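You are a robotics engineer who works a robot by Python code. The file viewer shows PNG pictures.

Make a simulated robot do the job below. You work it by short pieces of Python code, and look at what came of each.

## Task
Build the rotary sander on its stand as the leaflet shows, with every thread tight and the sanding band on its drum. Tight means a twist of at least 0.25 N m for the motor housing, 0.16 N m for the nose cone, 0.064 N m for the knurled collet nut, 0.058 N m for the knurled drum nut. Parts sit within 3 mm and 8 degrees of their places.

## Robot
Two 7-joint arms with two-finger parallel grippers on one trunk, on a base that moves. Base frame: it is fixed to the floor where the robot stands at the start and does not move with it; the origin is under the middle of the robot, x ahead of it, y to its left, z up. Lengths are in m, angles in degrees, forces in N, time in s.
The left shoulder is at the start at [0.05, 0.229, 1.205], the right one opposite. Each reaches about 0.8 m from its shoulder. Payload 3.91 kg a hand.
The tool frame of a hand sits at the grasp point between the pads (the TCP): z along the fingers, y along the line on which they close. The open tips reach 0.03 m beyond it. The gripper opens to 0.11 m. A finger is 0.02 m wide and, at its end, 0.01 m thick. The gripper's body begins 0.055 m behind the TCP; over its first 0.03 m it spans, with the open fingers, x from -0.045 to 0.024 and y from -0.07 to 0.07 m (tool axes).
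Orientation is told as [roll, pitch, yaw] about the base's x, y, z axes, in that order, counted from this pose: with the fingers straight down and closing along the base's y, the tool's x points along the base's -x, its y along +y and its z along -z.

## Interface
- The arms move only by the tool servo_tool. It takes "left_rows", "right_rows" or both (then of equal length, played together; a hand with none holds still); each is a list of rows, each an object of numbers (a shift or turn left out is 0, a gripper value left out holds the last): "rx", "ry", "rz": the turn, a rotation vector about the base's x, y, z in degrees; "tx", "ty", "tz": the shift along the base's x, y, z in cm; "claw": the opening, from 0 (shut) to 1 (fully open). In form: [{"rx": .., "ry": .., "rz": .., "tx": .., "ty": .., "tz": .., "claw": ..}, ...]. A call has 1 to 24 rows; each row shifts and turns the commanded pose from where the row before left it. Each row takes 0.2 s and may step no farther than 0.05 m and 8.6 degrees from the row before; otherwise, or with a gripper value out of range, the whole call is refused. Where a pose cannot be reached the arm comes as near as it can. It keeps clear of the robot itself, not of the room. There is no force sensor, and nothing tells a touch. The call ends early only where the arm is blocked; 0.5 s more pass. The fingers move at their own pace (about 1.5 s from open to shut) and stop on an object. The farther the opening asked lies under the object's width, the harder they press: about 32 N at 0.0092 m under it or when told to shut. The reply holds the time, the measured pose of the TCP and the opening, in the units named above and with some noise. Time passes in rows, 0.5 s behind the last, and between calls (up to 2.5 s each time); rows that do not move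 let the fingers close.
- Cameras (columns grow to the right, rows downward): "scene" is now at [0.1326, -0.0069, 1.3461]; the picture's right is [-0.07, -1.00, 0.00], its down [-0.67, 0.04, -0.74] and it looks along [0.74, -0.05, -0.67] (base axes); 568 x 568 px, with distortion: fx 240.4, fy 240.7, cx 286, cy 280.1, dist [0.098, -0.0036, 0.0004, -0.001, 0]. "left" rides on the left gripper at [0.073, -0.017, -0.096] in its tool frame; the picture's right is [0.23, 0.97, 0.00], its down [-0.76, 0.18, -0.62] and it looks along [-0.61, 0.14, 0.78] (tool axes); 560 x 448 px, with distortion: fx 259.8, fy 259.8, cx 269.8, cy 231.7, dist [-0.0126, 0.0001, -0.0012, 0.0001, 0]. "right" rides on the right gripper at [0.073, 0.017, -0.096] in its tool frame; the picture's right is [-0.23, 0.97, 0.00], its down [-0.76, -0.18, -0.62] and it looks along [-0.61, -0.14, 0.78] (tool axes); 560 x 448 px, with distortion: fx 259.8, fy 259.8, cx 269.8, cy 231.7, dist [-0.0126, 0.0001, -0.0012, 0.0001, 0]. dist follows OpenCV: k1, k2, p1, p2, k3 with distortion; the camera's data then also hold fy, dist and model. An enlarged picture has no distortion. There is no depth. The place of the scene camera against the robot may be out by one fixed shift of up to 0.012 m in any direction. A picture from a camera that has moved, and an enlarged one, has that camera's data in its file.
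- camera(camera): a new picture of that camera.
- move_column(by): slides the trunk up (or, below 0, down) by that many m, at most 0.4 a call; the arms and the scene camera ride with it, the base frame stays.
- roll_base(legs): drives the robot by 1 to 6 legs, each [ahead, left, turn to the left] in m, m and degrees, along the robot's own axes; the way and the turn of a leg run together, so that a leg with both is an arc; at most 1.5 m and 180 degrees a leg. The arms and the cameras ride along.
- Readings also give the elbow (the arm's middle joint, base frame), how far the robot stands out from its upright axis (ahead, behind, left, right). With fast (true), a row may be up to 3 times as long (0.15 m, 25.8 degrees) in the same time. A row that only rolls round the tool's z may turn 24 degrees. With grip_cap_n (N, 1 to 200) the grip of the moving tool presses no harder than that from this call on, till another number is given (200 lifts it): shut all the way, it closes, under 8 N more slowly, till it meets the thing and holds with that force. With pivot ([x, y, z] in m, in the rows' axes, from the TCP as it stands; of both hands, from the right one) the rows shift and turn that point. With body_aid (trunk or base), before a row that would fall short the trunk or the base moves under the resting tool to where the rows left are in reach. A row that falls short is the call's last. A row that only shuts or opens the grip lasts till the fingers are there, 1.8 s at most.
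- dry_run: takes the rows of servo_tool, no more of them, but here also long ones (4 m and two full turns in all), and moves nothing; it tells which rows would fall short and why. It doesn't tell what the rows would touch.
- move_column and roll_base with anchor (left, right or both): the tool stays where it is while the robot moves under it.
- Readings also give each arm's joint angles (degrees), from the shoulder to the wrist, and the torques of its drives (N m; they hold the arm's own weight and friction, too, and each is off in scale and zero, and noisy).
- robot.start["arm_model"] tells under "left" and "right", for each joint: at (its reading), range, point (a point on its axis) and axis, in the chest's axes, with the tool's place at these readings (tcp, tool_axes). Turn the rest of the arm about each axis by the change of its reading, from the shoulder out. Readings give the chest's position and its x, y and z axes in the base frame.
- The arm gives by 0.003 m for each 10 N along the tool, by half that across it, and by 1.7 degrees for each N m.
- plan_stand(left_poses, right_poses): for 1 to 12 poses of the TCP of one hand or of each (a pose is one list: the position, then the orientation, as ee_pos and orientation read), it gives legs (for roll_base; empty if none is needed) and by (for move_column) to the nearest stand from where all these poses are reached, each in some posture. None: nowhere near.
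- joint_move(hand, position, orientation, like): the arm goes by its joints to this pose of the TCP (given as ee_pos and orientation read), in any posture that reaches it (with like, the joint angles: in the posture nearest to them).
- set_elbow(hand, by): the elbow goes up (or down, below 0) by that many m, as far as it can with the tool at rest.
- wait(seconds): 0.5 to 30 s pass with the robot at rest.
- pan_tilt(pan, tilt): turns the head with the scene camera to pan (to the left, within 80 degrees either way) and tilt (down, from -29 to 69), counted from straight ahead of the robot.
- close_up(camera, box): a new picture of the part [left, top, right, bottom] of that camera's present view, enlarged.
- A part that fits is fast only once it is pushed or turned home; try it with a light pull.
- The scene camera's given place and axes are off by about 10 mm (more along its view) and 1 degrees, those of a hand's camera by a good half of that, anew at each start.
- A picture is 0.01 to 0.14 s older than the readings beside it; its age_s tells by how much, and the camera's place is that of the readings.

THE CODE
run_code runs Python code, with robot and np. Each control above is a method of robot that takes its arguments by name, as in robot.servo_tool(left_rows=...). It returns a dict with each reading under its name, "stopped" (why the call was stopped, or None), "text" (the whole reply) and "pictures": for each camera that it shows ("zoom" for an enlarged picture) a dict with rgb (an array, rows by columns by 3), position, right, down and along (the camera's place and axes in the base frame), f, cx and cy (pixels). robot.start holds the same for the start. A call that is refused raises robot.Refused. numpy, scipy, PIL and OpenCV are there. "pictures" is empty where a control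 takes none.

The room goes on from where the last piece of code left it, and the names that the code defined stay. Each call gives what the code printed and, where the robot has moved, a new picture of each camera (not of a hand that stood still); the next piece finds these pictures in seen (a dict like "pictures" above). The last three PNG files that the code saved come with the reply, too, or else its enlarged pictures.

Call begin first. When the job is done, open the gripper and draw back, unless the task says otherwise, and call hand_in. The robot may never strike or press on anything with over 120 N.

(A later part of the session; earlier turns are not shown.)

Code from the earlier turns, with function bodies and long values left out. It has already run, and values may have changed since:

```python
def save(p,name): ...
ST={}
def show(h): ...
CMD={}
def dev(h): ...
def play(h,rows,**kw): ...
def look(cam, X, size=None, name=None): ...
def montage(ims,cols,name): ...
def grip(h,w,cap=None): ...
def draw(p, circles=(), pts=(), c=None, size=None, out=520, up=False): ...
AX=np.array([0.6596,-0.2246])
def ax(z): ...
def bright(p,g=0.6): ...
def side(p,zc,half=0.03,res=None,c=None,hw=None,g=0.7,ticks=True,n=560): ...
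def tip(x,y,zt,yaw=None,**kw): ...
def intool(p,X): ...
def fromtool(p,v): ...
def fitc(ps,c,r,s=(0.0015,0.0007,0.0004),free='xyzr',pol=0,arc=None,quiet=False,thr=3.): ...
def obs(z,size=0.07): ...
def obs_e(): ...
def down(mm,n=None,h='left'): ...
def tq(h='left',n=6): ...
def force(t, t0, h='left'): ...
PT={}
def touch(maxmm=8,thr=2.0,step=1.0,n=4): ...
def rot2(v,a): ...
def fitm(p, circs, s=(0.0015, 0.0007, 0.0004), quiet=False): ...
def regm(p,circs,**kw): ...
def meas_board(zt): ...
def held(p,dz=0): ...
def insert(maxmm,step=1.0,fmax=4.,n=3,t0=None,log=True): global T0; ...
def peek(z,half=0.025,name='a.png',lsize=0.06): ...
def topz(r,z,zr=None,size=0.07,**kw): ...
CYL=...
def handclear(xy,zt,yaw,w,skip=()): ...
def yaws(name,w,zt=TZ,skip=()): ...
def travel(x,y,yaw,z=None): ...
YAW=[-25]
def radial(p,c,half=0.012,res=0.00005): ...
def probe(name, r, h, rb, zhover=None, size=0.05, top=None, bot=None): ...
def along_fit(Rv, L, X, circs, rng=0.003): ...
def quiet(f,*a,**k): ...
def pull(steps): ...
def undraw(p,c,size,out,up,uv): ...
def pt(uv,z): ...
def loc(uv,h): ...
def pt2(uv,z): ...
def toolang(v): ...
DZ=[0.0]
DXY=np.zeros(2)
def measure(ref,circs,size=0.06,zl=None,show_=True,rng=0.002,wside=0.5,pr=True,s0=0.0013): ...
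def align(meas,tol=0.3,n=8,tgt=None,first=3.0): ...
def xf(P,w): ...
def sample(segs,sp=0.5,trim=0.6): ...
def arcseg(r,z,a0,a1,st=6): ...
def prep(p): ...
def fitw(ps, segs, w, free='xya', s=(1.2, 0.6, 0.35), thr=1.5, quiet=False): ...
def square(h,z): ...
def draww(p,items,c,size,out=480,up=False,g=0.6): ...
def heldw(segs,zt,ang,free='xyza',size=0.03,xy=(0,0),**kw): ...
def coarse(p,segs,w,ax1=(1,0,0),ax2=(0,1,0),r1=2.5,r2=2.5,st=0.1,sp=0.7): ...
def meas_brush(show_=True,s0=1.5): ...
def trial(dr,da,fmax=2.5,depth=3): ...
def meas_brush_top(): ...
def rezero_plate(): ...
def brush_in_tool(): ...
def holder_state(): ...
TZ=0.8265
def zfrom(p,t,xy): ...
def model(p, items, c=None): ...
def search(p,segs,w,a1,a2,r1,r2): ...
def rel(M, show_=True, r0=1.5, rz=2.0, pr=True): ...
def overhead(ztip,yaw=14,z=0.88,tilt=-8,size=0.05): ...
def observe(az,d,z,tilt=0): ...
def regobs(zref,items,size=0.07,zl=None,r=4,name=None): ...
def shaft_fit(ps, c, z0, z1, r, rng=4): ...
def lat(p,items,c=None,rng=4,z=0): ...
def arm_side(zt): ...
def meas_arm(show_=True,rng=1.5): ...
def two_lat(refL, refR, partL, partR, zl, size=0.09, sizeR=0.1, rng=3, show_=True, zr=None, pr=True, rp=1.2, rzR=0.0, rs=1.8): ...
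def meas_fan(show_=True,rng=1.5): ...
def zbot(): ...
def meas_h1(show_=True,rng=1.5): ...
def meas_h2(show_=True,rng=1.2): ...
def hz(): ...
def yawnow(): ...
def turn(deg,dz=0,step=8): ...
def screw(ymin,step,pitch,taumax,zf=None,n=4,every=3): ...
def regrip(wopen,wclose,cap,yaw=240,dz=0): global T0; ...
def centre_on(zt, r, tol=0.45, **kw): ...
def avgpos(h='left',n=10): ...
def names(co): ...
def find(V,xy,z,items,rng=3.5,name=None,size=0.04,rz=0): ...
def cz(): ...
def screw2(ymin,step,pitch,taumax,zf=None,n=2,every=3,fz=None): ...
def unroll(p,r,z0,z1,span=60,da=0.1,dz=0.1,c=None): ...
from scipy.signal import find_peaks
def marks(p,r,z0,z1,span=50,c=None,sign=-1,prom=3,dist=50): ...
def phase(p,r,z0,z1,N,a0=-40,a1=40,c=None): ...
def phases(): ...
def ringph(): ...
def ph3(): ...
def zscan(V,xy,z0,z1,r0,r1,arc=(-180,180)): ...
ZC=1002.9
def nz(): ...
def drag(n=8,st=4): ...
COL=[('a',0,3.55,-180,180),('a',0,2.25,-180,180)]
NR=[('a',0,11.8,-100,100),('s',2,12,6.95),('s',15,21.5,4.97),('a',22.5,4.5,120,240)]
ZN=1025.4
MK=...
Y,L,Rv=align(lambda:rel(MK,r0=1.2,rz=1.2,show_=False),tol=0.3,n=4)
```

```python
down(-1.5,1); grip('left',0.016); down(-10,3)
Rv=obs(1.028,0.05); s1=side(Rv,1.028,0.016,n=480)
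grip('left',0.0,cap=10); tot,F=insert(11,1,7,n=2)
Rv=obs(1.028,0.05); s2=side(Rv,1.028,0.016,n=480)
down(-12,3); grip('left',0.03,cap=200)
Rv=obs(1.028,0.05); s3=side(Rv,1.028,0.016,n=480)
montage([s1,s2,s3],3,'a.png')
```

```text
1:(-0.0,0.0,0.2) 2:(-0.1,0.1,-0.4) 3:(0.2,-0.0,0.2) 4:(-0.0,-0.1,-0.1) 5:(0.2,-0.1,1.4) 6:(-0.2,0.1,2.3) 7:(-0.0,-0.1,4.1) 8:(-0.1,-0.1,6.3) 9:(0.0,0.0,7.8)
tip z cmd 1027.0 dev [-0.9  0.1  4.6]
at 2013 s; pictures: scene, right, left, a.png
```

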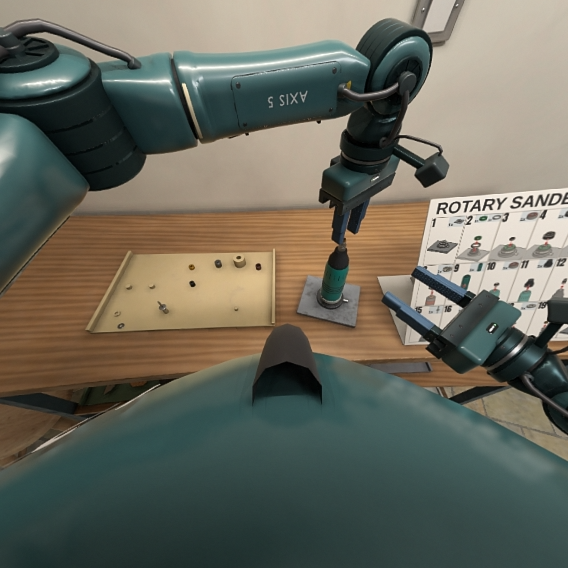

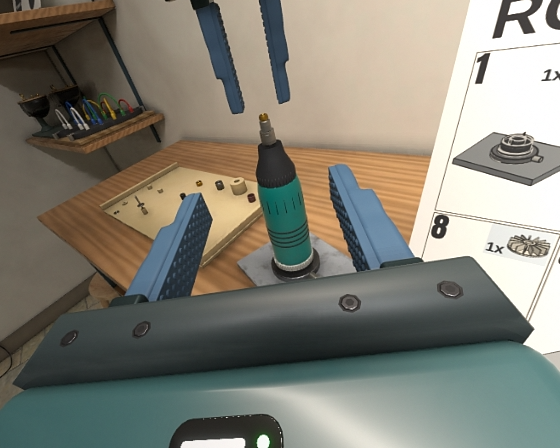

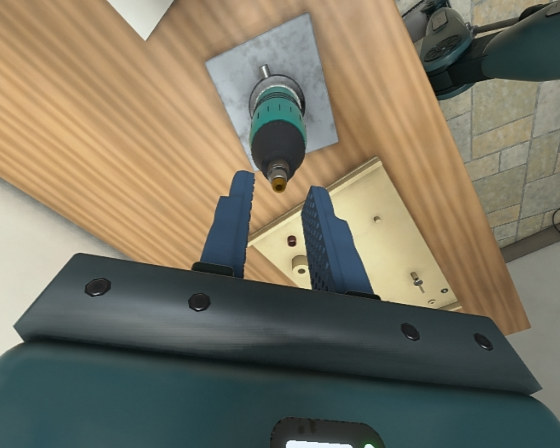

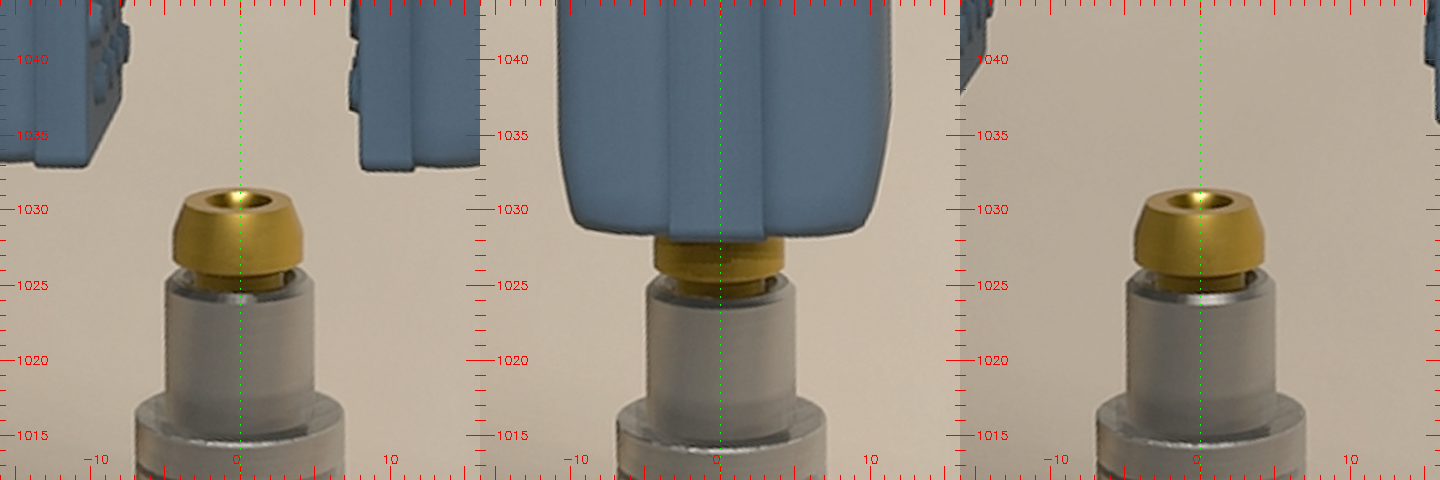

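```python
TOP=1.031; CMD['left'][0][:2]+=[-0.0008,0]
yaws('cnut',0.030)
x,y=PT['cnut'][:2]; travel(x,y,110); tip(x,y,0.865); print(dev('left').round(1))
V=look('left',np.r_[x,y,0.835],size=0.05); save(draw(bright(V),c=np.r_[x,y,0.835],size=0.04,up=True,out=640),'a.png')
```

```text
cnut -30:10armbase -15:9armbase 0:10armbase 15:9armbase 30:11armbase 45:17armbase 60:25armbase 75:30armbase 90:33armbase 105:29armbase 120:22armbase 135:15armbase 150:10armbase 165:9armbase 180:10armbase 195:9armbase 210:11armbase 225:17armbase 240:25armbase 255:30armbase 270:33armbase
[ 0.6  1.3  0.5  0.1  0.  -0.6]
at 2018 s; pictures: scene, left, a.png
```

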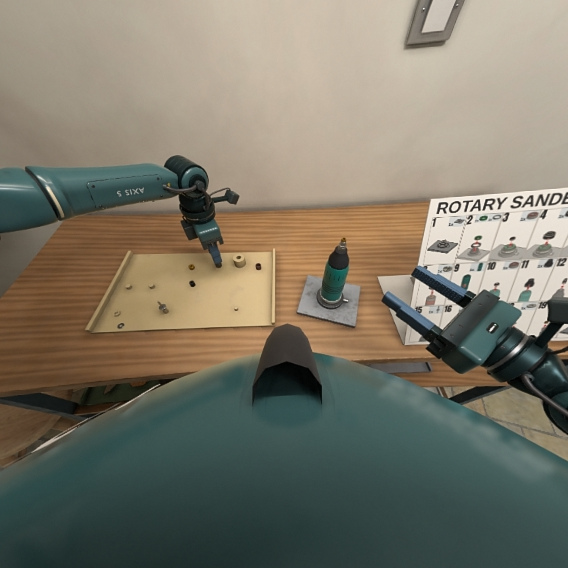

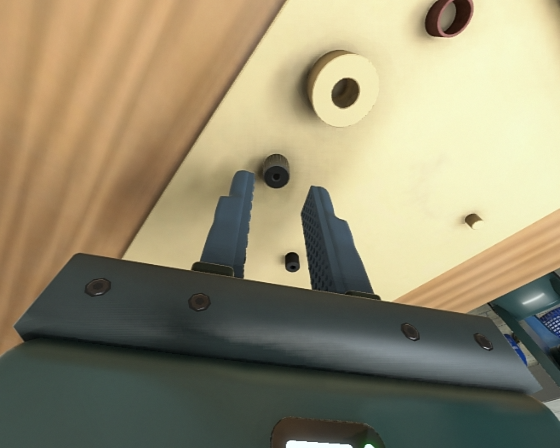

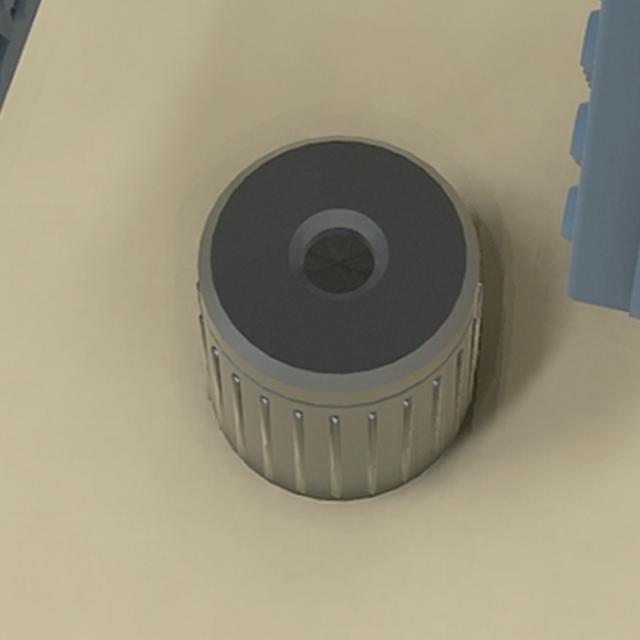

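```python
w=find(V,(x,y),826.5+16,[('a',0,7.6,-180,180),('a',0,3.0,-180,180)],rng=5,name='b.png',size=0.035)
x,y=w[:2]/1000
tip(x,y,TZ+0.004); F=touch(thr=1.5); zc=CMD['left'][0][2]-0.03+F[2]*0.00042
V=look('left',np.r_[x,y,TZ+0.008],size=0.045); zt=fromtool(V,[0,0,0.03])[2]; print(zc,zt); z0=zt*1000
w=find(V,(x,y),z0+16,[('a',0,7.6,-180,180),('a',0,3.0,-180,180)],rng=3)
a=fitc(V,w[:3]/1000,0.0076,free='xyr',s=(0.0006,0.0004))
def slide(V,a,zt,rb,h0,h1,arc=(-60,60)):
    # a: top circle at a guessed height; find the height for which a foot circle of radius rb fits on the tray
    o=V['position']; res=[]
    for h in np.arange(h0,h1,0.1):
        k=(zt+h/1000-o[2])/(a[2]-o[2]); c=o+(a[:3]-o)*k
        _,sc=coarse(V,model(V,[('a',0,rb*k,*arc)],c),np.r_[c[:2]*1000,zt*1000,0],(1,0,0),(0,1,0),0,0,0.1,0.4); res.append((sc,h,c,k))
    S=np.array([r[0] for r in res]); pk,_=find_peaks(S); pk=sorted(pk,key=lambda i:-S[i])[:3]
    print([(round(res[i][1],1),round(float(S[i]),2)) for i in pk]); sc,h,c,k=res[pk[0]]; return c,h,k
c_1,h,k_1=slide(V,a,zt,8.5,12,21); print(c_1,h,a[3]*k_1)
montage([draw(bright(V),[np.r_[c_1,a[3]*k_1],np.r_[c_1[:2],zt,0.0085*k_1]],c=np.r_[c_1[:2],zt+0.008],size=0.032,up=True,out=560)],1,'a.png')
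```

```text
found [816.14  52.82 842.5 ] sc 1.12
touch after 4.0 F [0.1 0.5 2.5] tip z cmd 826.5
0.8275512355956935 0.8265000056905691
found [816.12  52.32 842.5 ] sc 1.56
circle [816.11  52.33 842.5    7.66] n 84 inl 84 mad 0.008
[(np.float64(16.6), 1.63), (np.float64(16.1), 0.88), (np.float64(15.0), 0.56)]
[0.8163 0.052  0.8431] 16.599999999999984 0.007615142241138306
at 2027 s; pictures: scene, right, left, b.png, a.png
```

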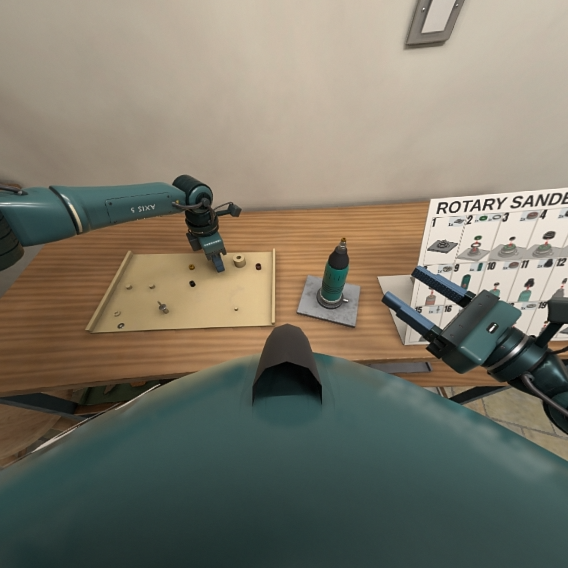

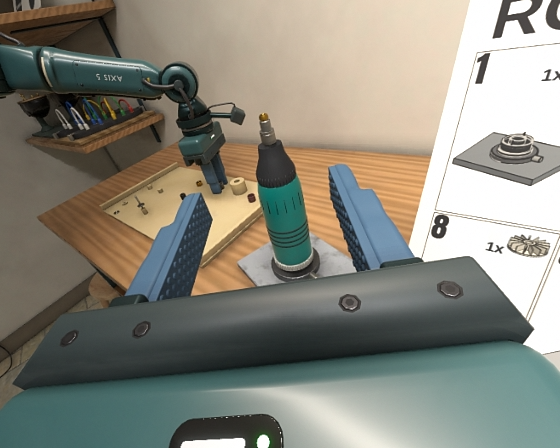

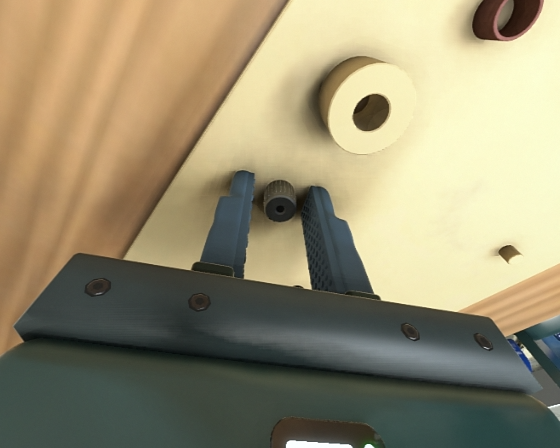

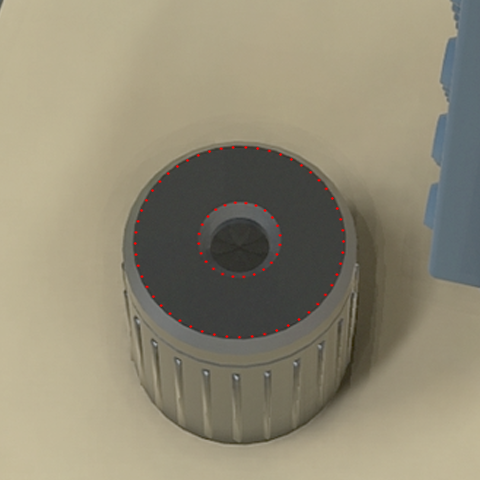

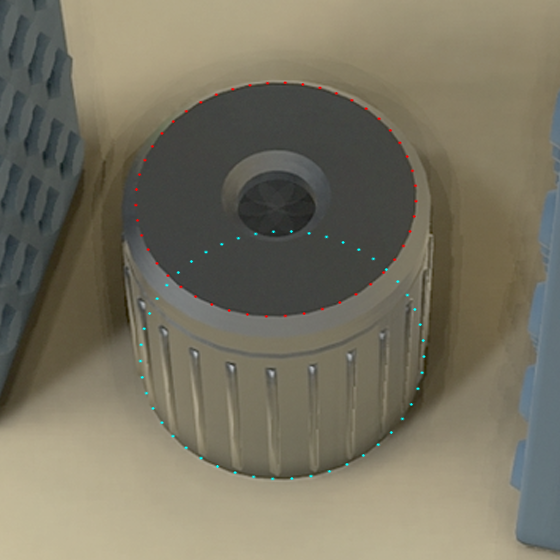

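```python
x,y=c_1[:2]; tip(x,y,zc+0.004); T0=tq(n=6); print(grip('left',0.004,cap=15)); print(force(tq(),T0).round(1))
pull([3,7,15]); CYL.pop('cnut')
NUT=[('a',0,7.61,-180,180),('a',0,3.0,-180,180)]
X=CMD['left'][0]+CMD['left'][1]@np.array([0,0,0.0174]); p_=look('left',X,size=0.035); X=fromtool(p_,[0,0,0.0174])
w=find(p_,X[:2],X[2]*1000,NUT,rng=1.5,name='b.png',size=0.03); HELD=intool(p_,w[:3]/1000); print(HELD*1000,ST['left_gripper_width'])
travel(AX[0],AX[1],212); tip(AX[0],AX[1],1.040); show('left'); print(dev('left').round(1))
Rv=regobs(ZC,NR[:3]+[('a',27.6,3.55,-180,180)],size=0.06,zl=1012,r=2)
peek(1.035,0.022,lsize=0.045)
```

```text
0.0161
[-0.2  0.1  0.4]
+3:(-0.3,0.2,0.4) +7:(-0.3,0.3,0.6) +15:(-0.2,0.1,0.4) [-0.2  1.2 -0.8]
found [816.47  51.99 869.15] sc 1.23
[ 0.0806 -0.0774 17.4001] 0.0161
left [0.6598, -0.2241, 1.0713] [-0.2, -0.2, -148.8] w 0.0161 q [102.9, -5.1, -96.3, 71.9, -75.2, 87.1, 115.0] t 2045.1
[ 0.2  0.5  1.3  0.1  0.3 -0.8]
observer shift [ 0.01 -0.02  0.1 ] sc 1.40
at 2045 s; pictures: scene, right, left, b.png, a.png
```

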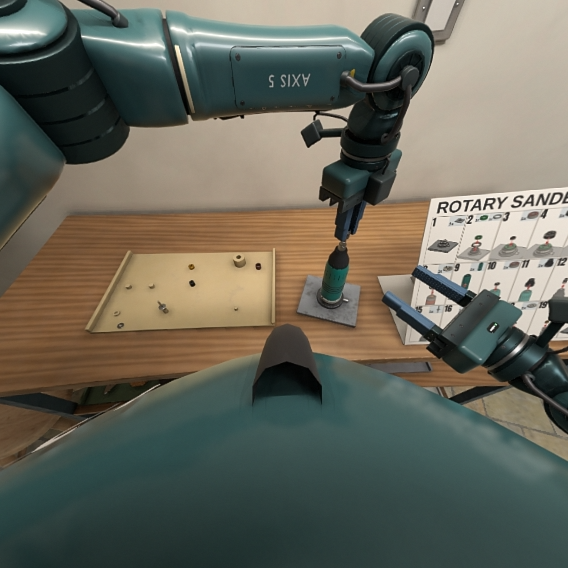

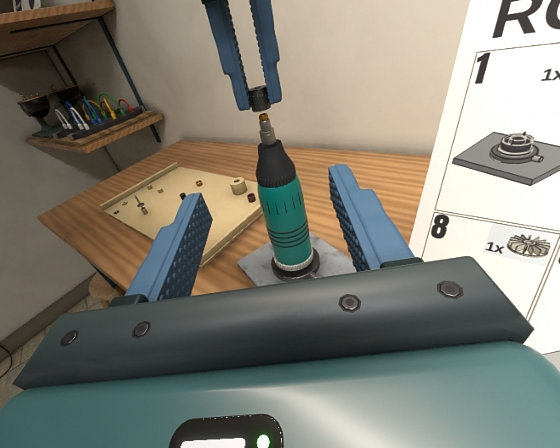

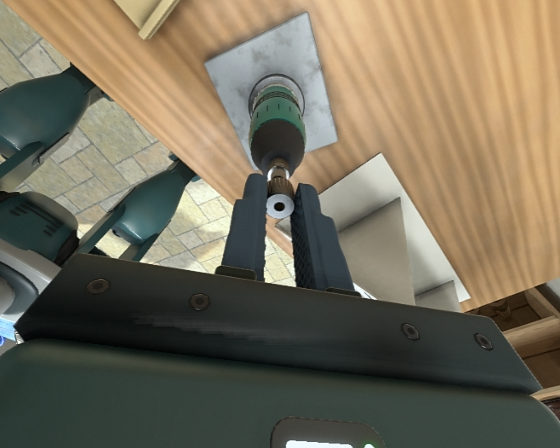

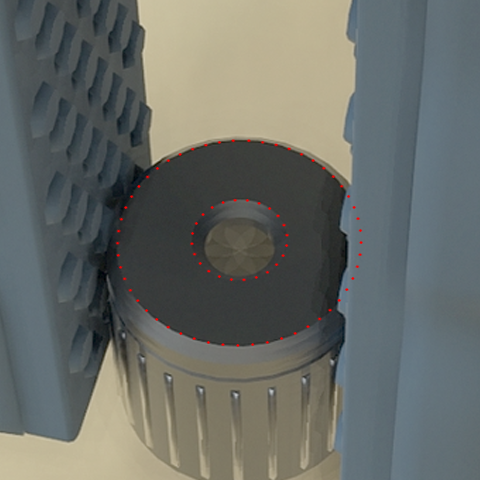

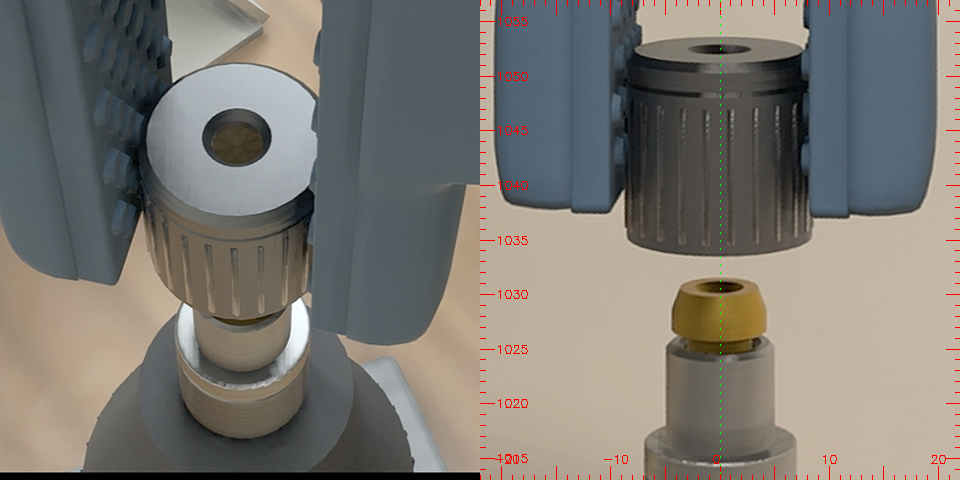

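```python
MU=dict(zref=ZN,refL=[('a',-9.3,6.9,-60,60),('a',-22.5,11.72,-60,60),('a',-21,6.95,-60,60)],refR=[('s',-20,-11,6.95),('a',-22.5,11.8,-90,90)],
        partL=NUT,partR=[('a',-16.6,8.5,-70,70),('a',0,7.61,-180,180),('a',0,3.0,-180,180)],size=0.06,sizeR=0.095,dzv=-8,dlook=-7)
DXY[:]=[0,0]; DZ[0]=-0.0003
Y,L,Rv=rel(MU,r0=2,rz=1.5)
```

```text
z 1052.47 off [0.28 0.38] side-left +0.05 in hand [0.1 0. ] hand err [ 0.2  0.3 -0.1] obs [ 0.  -0.  -0.1] sc 1.0 1.3 2.1 1.6
at 2045 s; pictures: a.png
```

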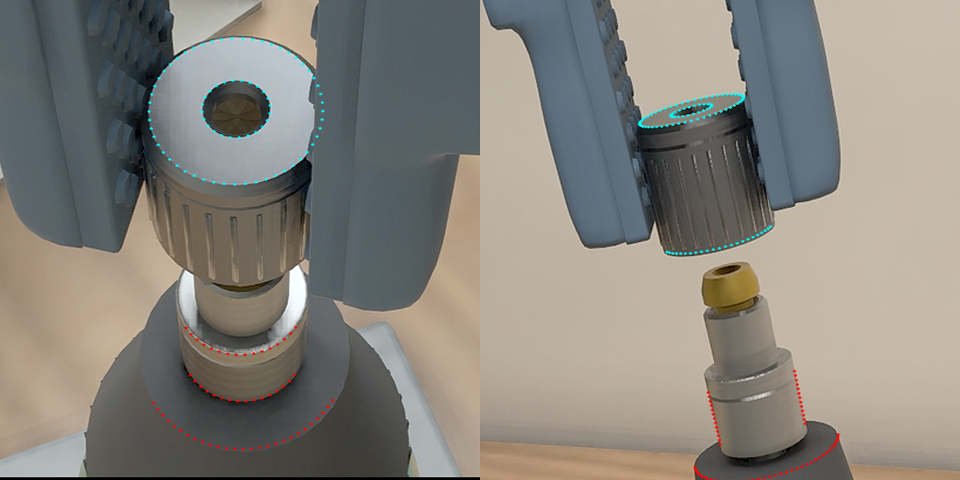

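```python
play('left',[dict(tx=-0.02,ty=-0.03)]); down(3,1)
tot,F=insert(19,1,3.5,n=2)
def uz(z0=None,rz=1.5):
    Rv=obs(1.02,0.065); W=np.r_[AX*1000,ZC,0]; wr,s=search(Rv,model(Rv,[('a',0,11.8,-80,80),('s',3,9,6.95)]),W,obs_e(),(0,0,1),1,1)
    w,sc=search(Rv,model(Rv,[('a',0,7.61,-180,180),('a',0,3.0,-180,180),('a',-16.6,8.5,-60,60)]),np.r_[AX*1000,z0 or UZ[0],0],obs_e(),(0,0,1),1,rz); UZ[0]=w[2]-wr[2]+ZC; return Rv,round(UZ[0],2),round(float(sc),2)
UZ=[1052.4-3-tot+1.5]; print(uz(rz=2.5)[1:])
peek(1.025,0.022,lsize=0.045)
```

```text
1:(-0.0,-0.1,0.6) 2:(-0.1,-0.0,0.1) 3:(0.0,-0.1,-0.1) 4:(-0.1,0.1,0.5) 5:(0.0,0.1,-0.1) 6:(-0.1,0.1,0.3) 7:(0.0,0.2,0.2) 8:(0.1,0.1,0.2) 9:(-0.0,0.1,0.3) 10:(-0.1,0.1,0.4) 11:(-0.0,0.1,0.2) 12:(0.2,0.2,-0.2) 13:(0.1,0.1,0.6) 14:(0.1,0.0,2.7) 15:(0.1,0.0,4.7)
tip z cmd 1022.0 dev [ 0.4 -0.5  2.1]
(np.float64(1036.75), 1.57)
at 2065 s; pictures: scene, right, left, a.png
```

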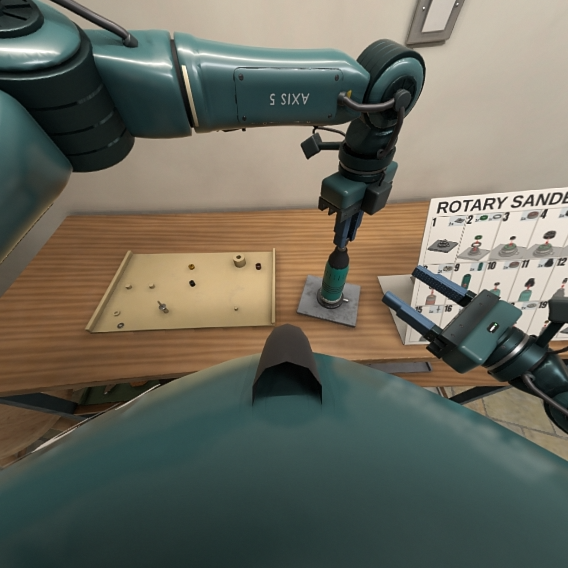

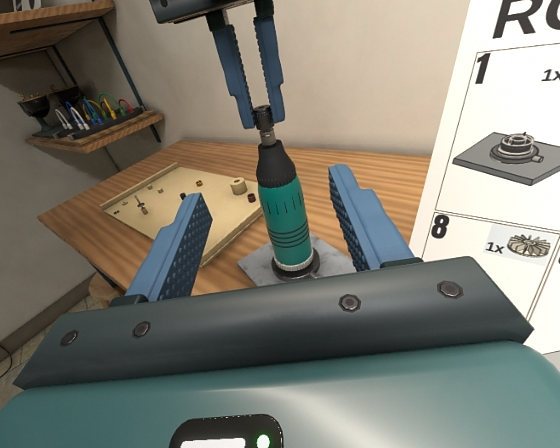

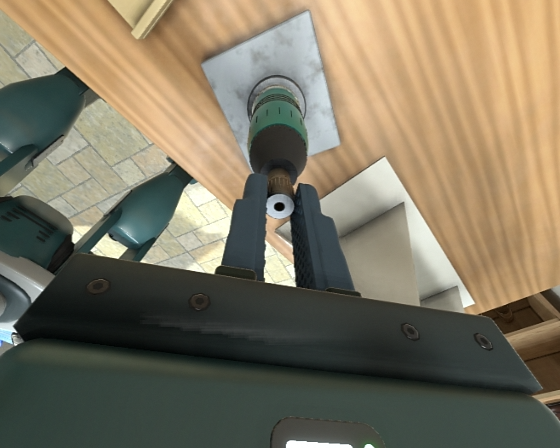

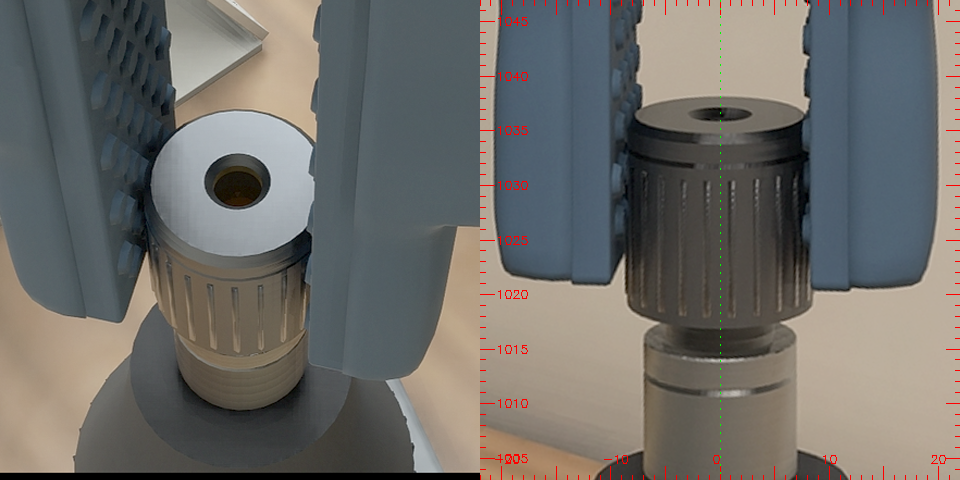

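```python
print(screw2(32,20,1.5,0.15)); print(uz()[1:])
print(screw2(-60,23,1.5,0.15,every=4))
```

```text
yaw 152  tau7 -0.01 -0.04 0.01 F [0.1 0.4 4.6]
yaw 92  tau7 0.00 -0.01 0.01 F [-0.6  0.8  4.5]
yaw 32  tau7 -0.04 -0.01 -0.04 F [0.2 0.4 3. ]
False
(np.float64(1036.28), 1.63)
yaw -60  tau7 0.03 -0.01 -0.01 -0.03 F [0.1 0.4 3.1]
False
at 2083 s; pictures: scene, left, 5536_zoom.png
```

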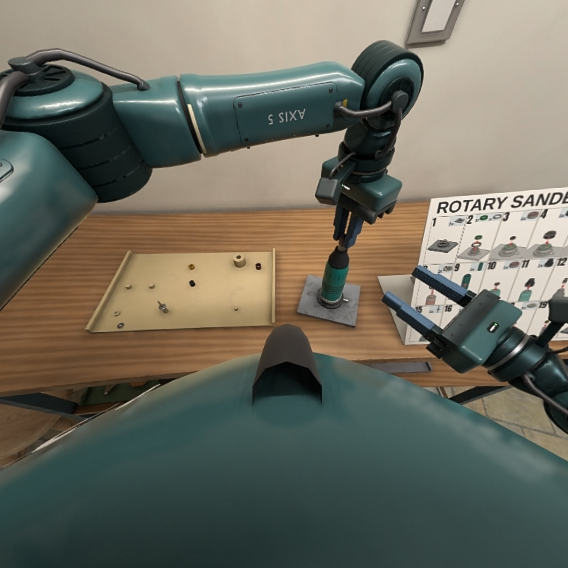

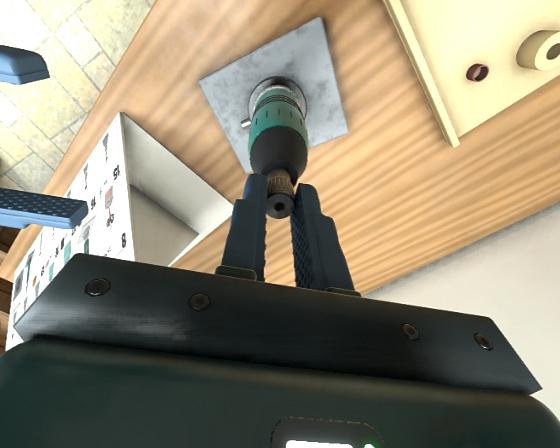

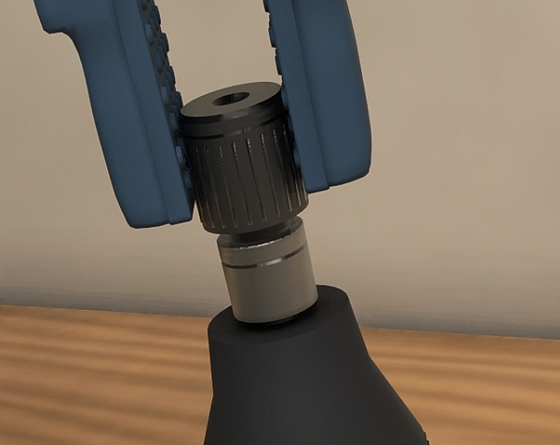

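```python
def stroke(zf,wopen,cap,press,pitch,taumax,y0=242,y1=-58,step=30,lift=None):
    global T0
    F=force(tq(n=2),T0); down(-max(F[2],0)*0.45,1)
    grip('left',wopen); turn(212-YAW[0],step=22); z=zf()[1:]
    if lift: down(-lift,1)
    turn(y0-YAW[0],step=22); T0=tq(n=8); w_=grip('left',0.0,cap=cap); down(press*0.45,1)
    print('z',z,'w',w_,'F',force(tq(n=3),T0).round(1),'dev',dev('left')[:3].round(1))
    return screw2(y1,step,pitch,taumax,every=5)
for i in range(2):
    if stroke(uz,0.028,15,4,1.0,0.12): break
```

```text
z (np.float64(1036.07), 1.53) w 0.0163 F [-0.1 -0.1  2.2] dev [1.4 0.6 4.8]
yaw 92  tau7 -0.02 -0.01 0.02 -0.01 -0.03 F [ 0.2 -0.1  4.1]
yaw -58  tau7 -0.02 -0.02 -0.05 -0.02 -0.00 F [-0.   0.6  2.5]
z (np.float64(1035.25), 1.52) w 0.0161 F [-0.   0.1  4.2] dev [1.6 0.4 3.8]
yaw 92  tau7 0.03 0.00 0.04 0.03 0.00 F [0.2 0.2 2.6]
yaw -58  tau7 0.03 0.01 -0.01 0.02 -0.00 F [0.1 0.4 2.5]
at 2136 s; pictures: scene, 5555_zoom.png, 5605_zoom.png
```

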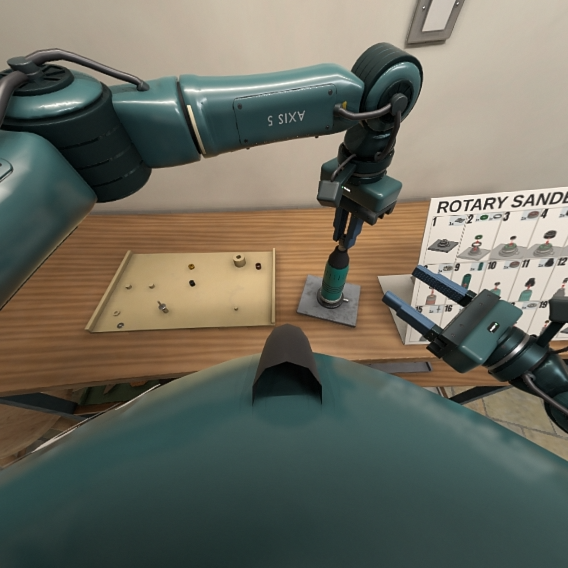

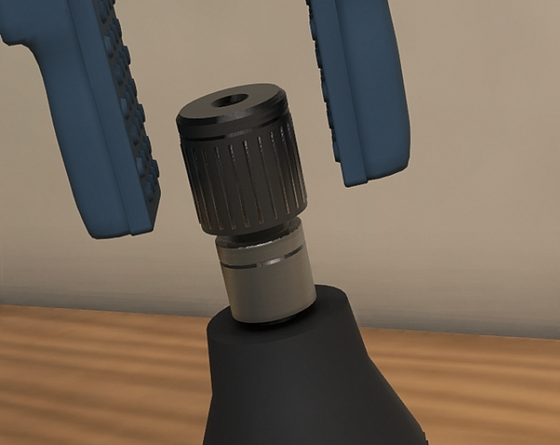

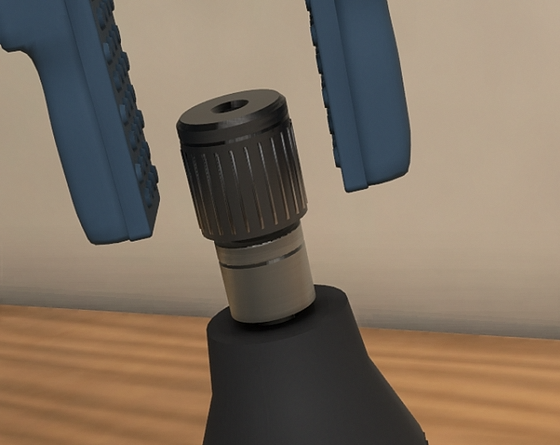

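```python
for i in range(3):
    if stroke(uz,0.028,15,4,1.0,0.12): break
```

```text
z (np.float64(1034.38), 1.52) w 0.016 F [-0.1  0.   3.5] dev [0.4 1.5 6.3]
yaw 92  tau7 0.01 -0.02 -0.02 0.03 0.00 F [ 0.1 -0.1  2.3]
yaw -58  tau7 -0.01 -0.02 0.01 -0.02 -0.02 F [0.5 0.2 2.5]
z (np.float64(1034.08), 1.52) w 0.0162 F [0.1 0.1 3.9] dev [0.7 0.6 7.2]
yaw 92  tau7 -0.06 -0.00 -0.05 -0.04 -0.06 F [0.2 0.3 4.1]
yaw -58  tau7 -0.02 -0.03 -0.04 -0.02 -0.03 F [0.6 0.2 4.7]
z (np.float64(1033.9), 1.51) w 0.0158 F [0.  0.2 4.8] dev [1.4 0.8 8. ]
yaw 92  tau7 -0.01 -0.03 -0.02 -0.00 0.01 F [0.1 0.3 4.5]
yaw -58  tau7 0.00 -0.02 -0.01 -0.03 -0.02 F [-0.2  0.   5.1]
at 2216 s; pictures: scene, 5656_zoom.png, 5706_zoom.png, 5756_zoom.png
```

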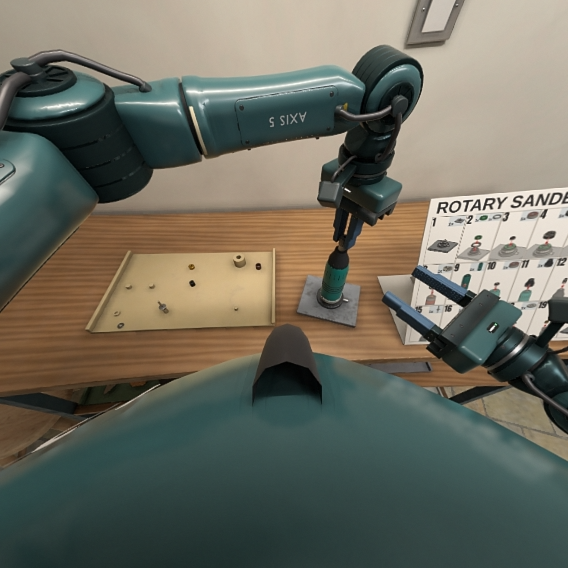

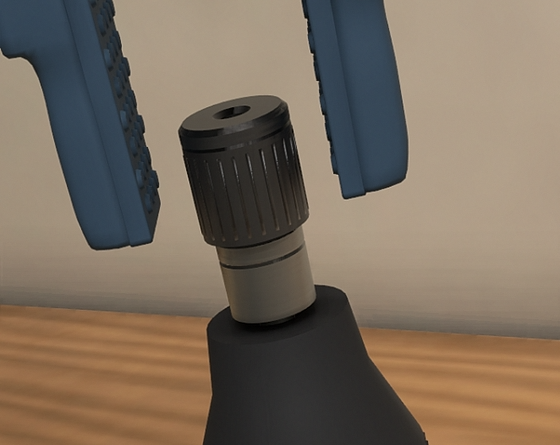

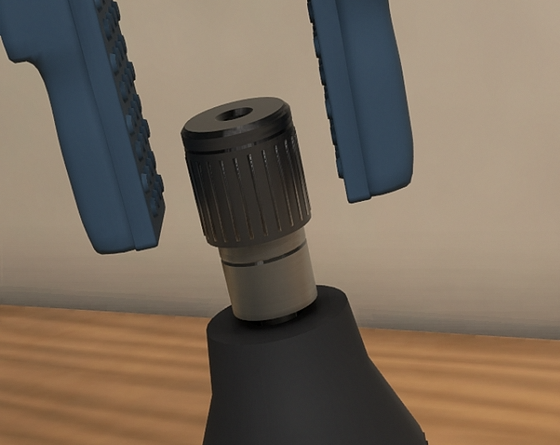

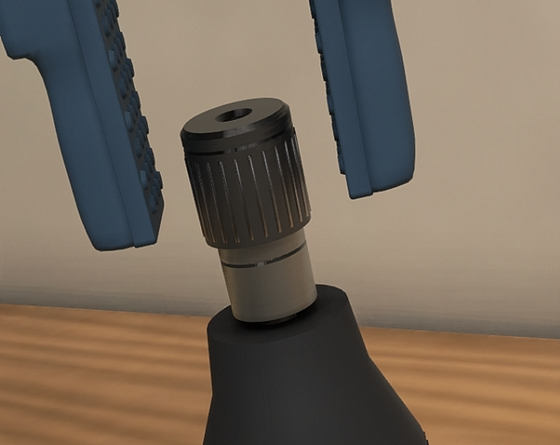

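```python
down(-2.2,1); grip('left',0.028); turn(212-YAW[0],step=22)
d=dev('left'); print(d.round(1)); CMD['left'][0]+=np.r_[d[0]*0.7,d[1]*0.7,d[2]-0.8]/1000
def relz():
    Rv=obs(1.02,0.055); e=obs_e()
    wn,s=search(Rv,model(Rv,[('a',0,6.95,-75,75),('s',1,8,6.95)]),np.r_[AX*1000,1004.6,0],e,(0,0,1),1.2,1.0)
    w,sc=search(Rv,model(Rv,[('a',0,7.61,-180,180),('a',0,3.0,-180,180),('a',-16.6,8.5,-60,60)]),np.r_[AX*1000,1034,0],e,(0,0,1),1.2,1.2)
    return Rv,round(w[2]-wn[2],2),round(wn[2],2),round(w[2],2)
Rv,*z=relz(); print(z); save(side(Rv,1.02,0.02),'a.png'); print(CMD['left'][0])
```

```text
[ 1.3  1.6  6.  -0.1  0.4 -0.4]
[np.float64(29.4), np.float64(1004.48), np.float64(1033.88)]
[ 0.6603 -0.2238  1.0509]
at 2221 s; pictures: scene, right, left, a.png
```

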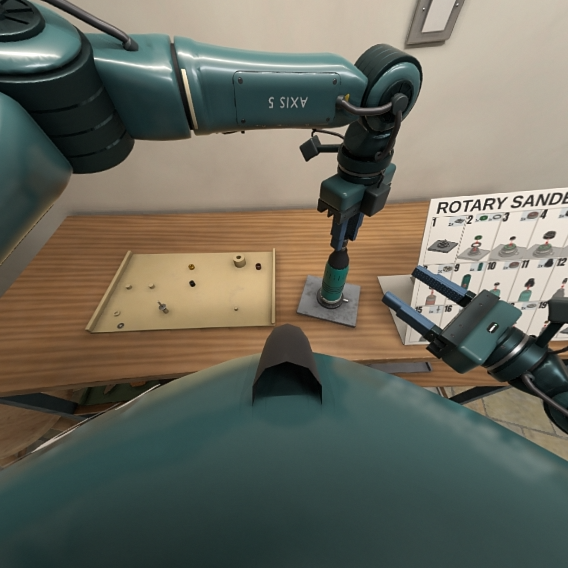

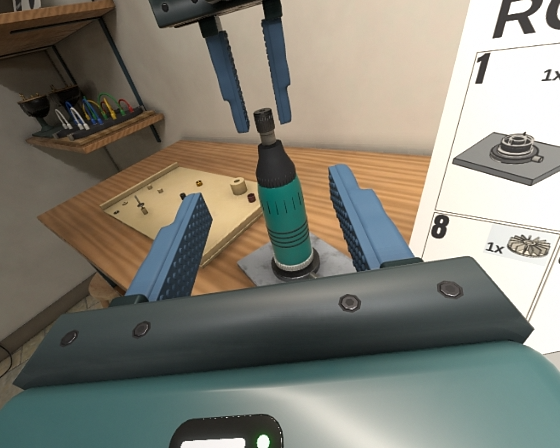

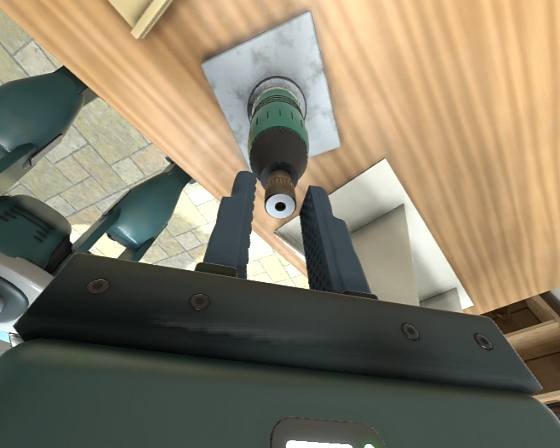

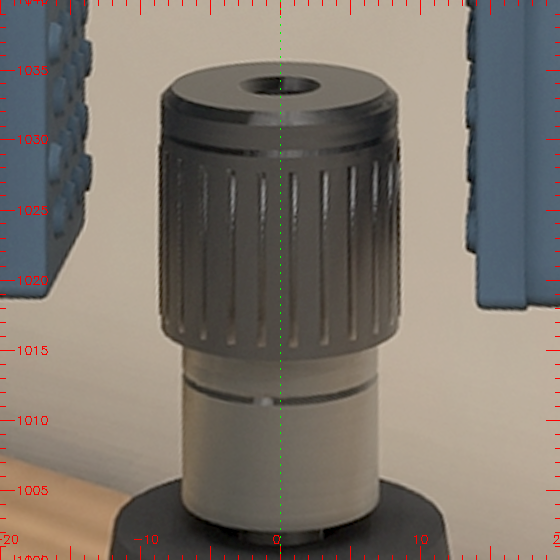

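```python
def ribs(ztop,r,N,dz0,dz1,items):
    # angle of the ribs counted in the hand, and the part's top in the tool frame
    L=look('left',ax(ztop/1000-0.006),size=0.04); X=np.r_[CMD['left'][0][:2],ztop/1000]
    w,sc=search(L,model(L,items,X),np.r_[X*1000,0],(1,0,0),(0,1,0),3.5,3.5); c=w[:2]/1000
    ph=phase(L,r,ztop-dz1,ztop-dz0,N,-38,38,c=c); P_=360/N
    return round((ph-YAW[0])%P_,1),L
def pressturn(Ft,n,step,rb=None,kz=0.4,ns=2):
    F=force(tq(n=3),T0)
    for i in range(5):
        if abs(F[2]-Ft)<1.5: break
        down(float(np.clip((Ft-F[2])*0.45,-4,4)),2); F=force(tq(n=2),T0)
    out=[]; TA=[]
    for i in range(n):
        dz=float(np.clip((Ft-F[2])*kz,-1,1)); turn(-step,-dz,step=12); t1=np.array(ST['left_joint torques']); t=(tq(n=ns)*ns+t1)/(ns+1); F=force(t,T0); tau=t[6]-T0[6]; TA.append(tau)
        out.append('%.2f/%.0f'%(tau,F[2])+(('/%.1f'%rb()[0]) if rb else ''))
        if tau<-0.3 or np.hypot(*F[:2])>7: print('stop',F.round(1)); break
    print('yaw',YAW[0],' '.join(out),'mean %.3f'%np.mean(TA),'lat',F[:2].round(1)); return TA
rbU=lambda: ribs(1033.9+0.7,8.6,24,6,13,NUT)
turn(30,step=20); T0=tq(n=20); print(grip('left',0.0,cap=200),force(tq(n=3),T0).round(1)); print(rbU()[0])
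pressturn(15,12,5,rbU)
Rv,*z=relz(); print(z); montage([side(Rv,1.02,0.02,n=480),bright(rbU()[1])['rgb']],2,'a.png')
```

```text
0.0161 [ 0.1  0.1 -0. ]
6.2
yaw 182 -0.01/15/11.1 -0.05/15/11.0 -0.03/15/11.4 -0.04/15/11.7 -0.03/13/11.6 -0.06/15/5.7 -0.01/15/4.4 -0.01/15/5.7 -0.05/15/11.0 -0.06/15/5.6 -0.04/16/11.7 -0.06/15/12.2 mean -0.036 lat [-0.9  0.1]
[np.float64(29.3), np.float64(1003.75), np.float64(1033.05)]
at 2247 s; pictures: scene, right, left, a.png
```

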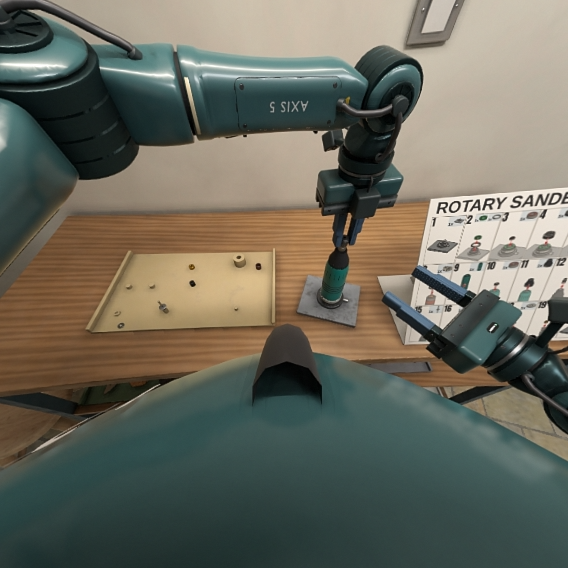

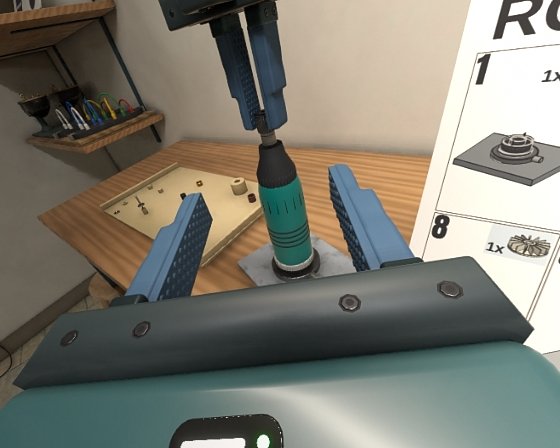

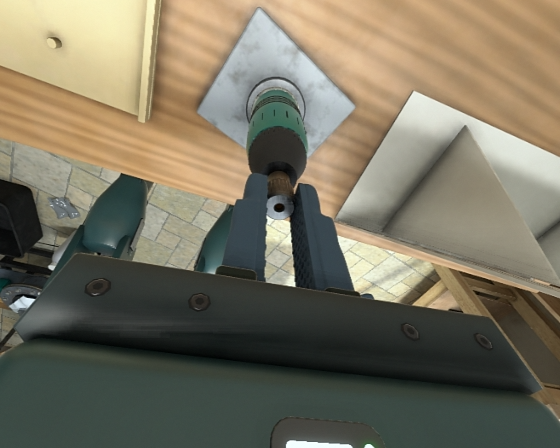

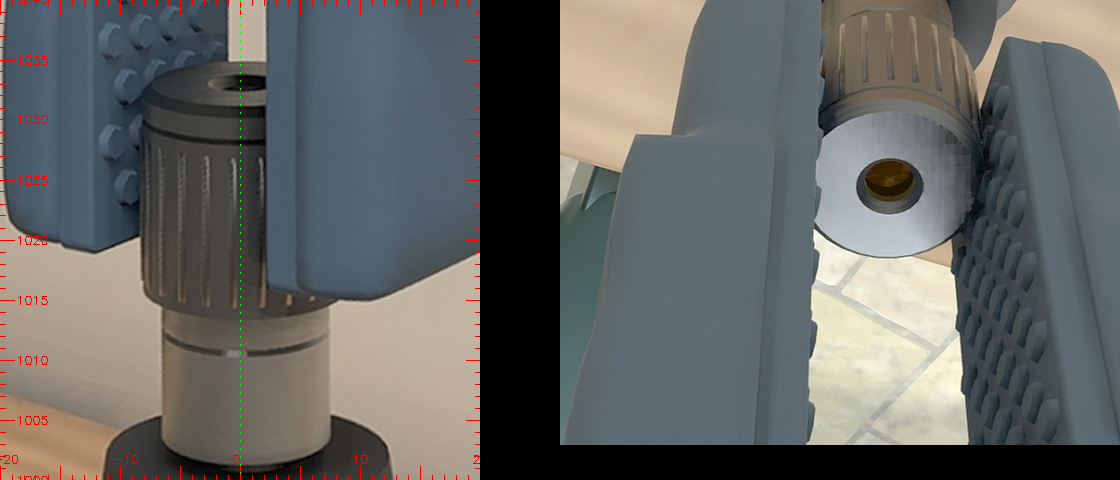

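```python
def pressturn2(Ft,n,step,ns=2,kz=0.4):
    F=force(tq(n=3),T0)
    for i in range(5):
        if abs(F[2]-Ft)<1.5: break
        down(float(np.clip((Ft-F[2])*0.45,-4,4)),2); F=force(tq(n=2),T0)
    TA=[]; FF=[]; ts=[]
    for i in range(n):
        dz=float(np.clip((Ft-F[2])*kz,-1,1)); ta=ST['t']; turn(-step,-dz,step=12); S=[np.array(ST['left_joint torques'])]; tt=[ST['t']-ta]
        for j in range(ns): S.append(tq(n=1)); tt.append(ST['t']-ta)
        F=force(np.mean(S,0),T0); TA.append([s[6]-T0[6] for s in S]); FF.append(F); ts.append(tt)
        if np.mean(TA[-1])<-0.3 or np.hypot(*F[:2])>7: print('stop',F.round(1)); break
    TA=np.array(TA); print('yaw',YAW[0],'F',np.mean(FF,0).round(1),'tau by sample',TA.mean(0).round(3),'times',np.mean(ts,0).round(2),'first',TA[:,0].round(2)); return TA
pressturn2(15,16,6)
print(dev('left').round(1))
```

```text
yaw 86 F [ 0.1  0.2 14.9] tau by sample [-0.049 -0.024 -0.017] times [0.66 0.97 1.27] first [-0.04 -0.05 -0.04 -0.07 -0.06 -0.03 -0.05 -0.02 -0.02 -0.04 -0.09  0.03 -0.06 -0.05 -0.07 -0.08]
[-0.3 -2.1  9.6  0.1 -0.3 -0.5]
at 2268 s; pictures: scene, left
```

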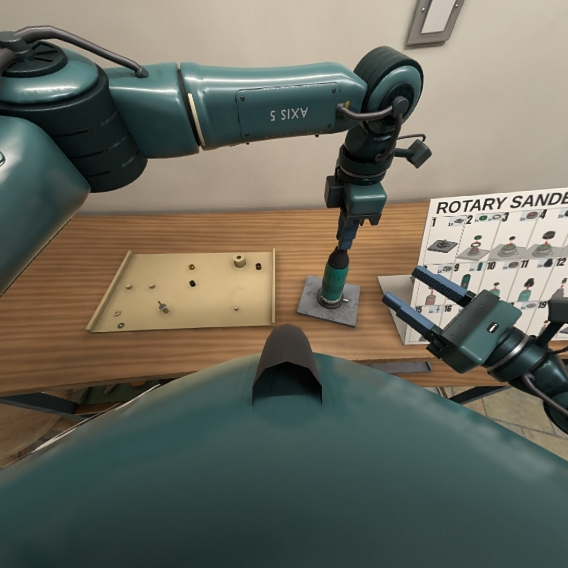

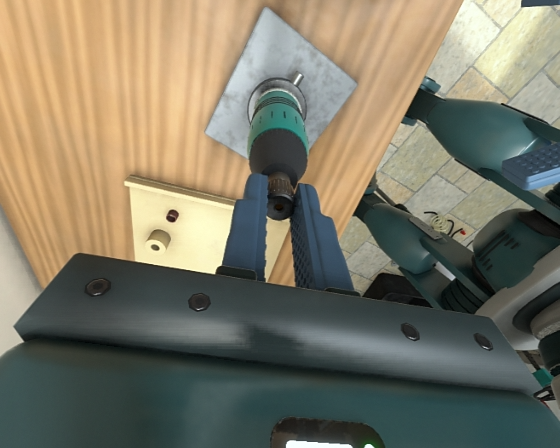

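```python
print(ST['left_ee_pos'])
pressturn2(28,10,6,ns=1); print(ST['left_ee_pos'])
Rv,*z=relz(); print(z); save(side(Rv,1.02,0.02,n=480),'a.png')
down(-12,3); print(force(tq(n=3),T0).round(1),ST['left_ee_pos'])
```

```text
[0.66, -0.2259, 1.051]
yaw 26 F [-0.3  1.  26.7] tau by sample [-0.074 -0.039] times [0.63 0.91] first [-0.05 -0.1  -0.07 -0.06 -0.06 -0.06 -0.02 -0.04 -0.11 -0.14]
[0.659, -0.2245, 1.0344]
[np.float64(30.27), np.float64(1003.45), np.float64(1033.72)]
[ 0.3 -0.8  1.7] [0.6592, -0.2248, 1.0347]
at 2287 s; pictures: scene, right, left, a.png
```

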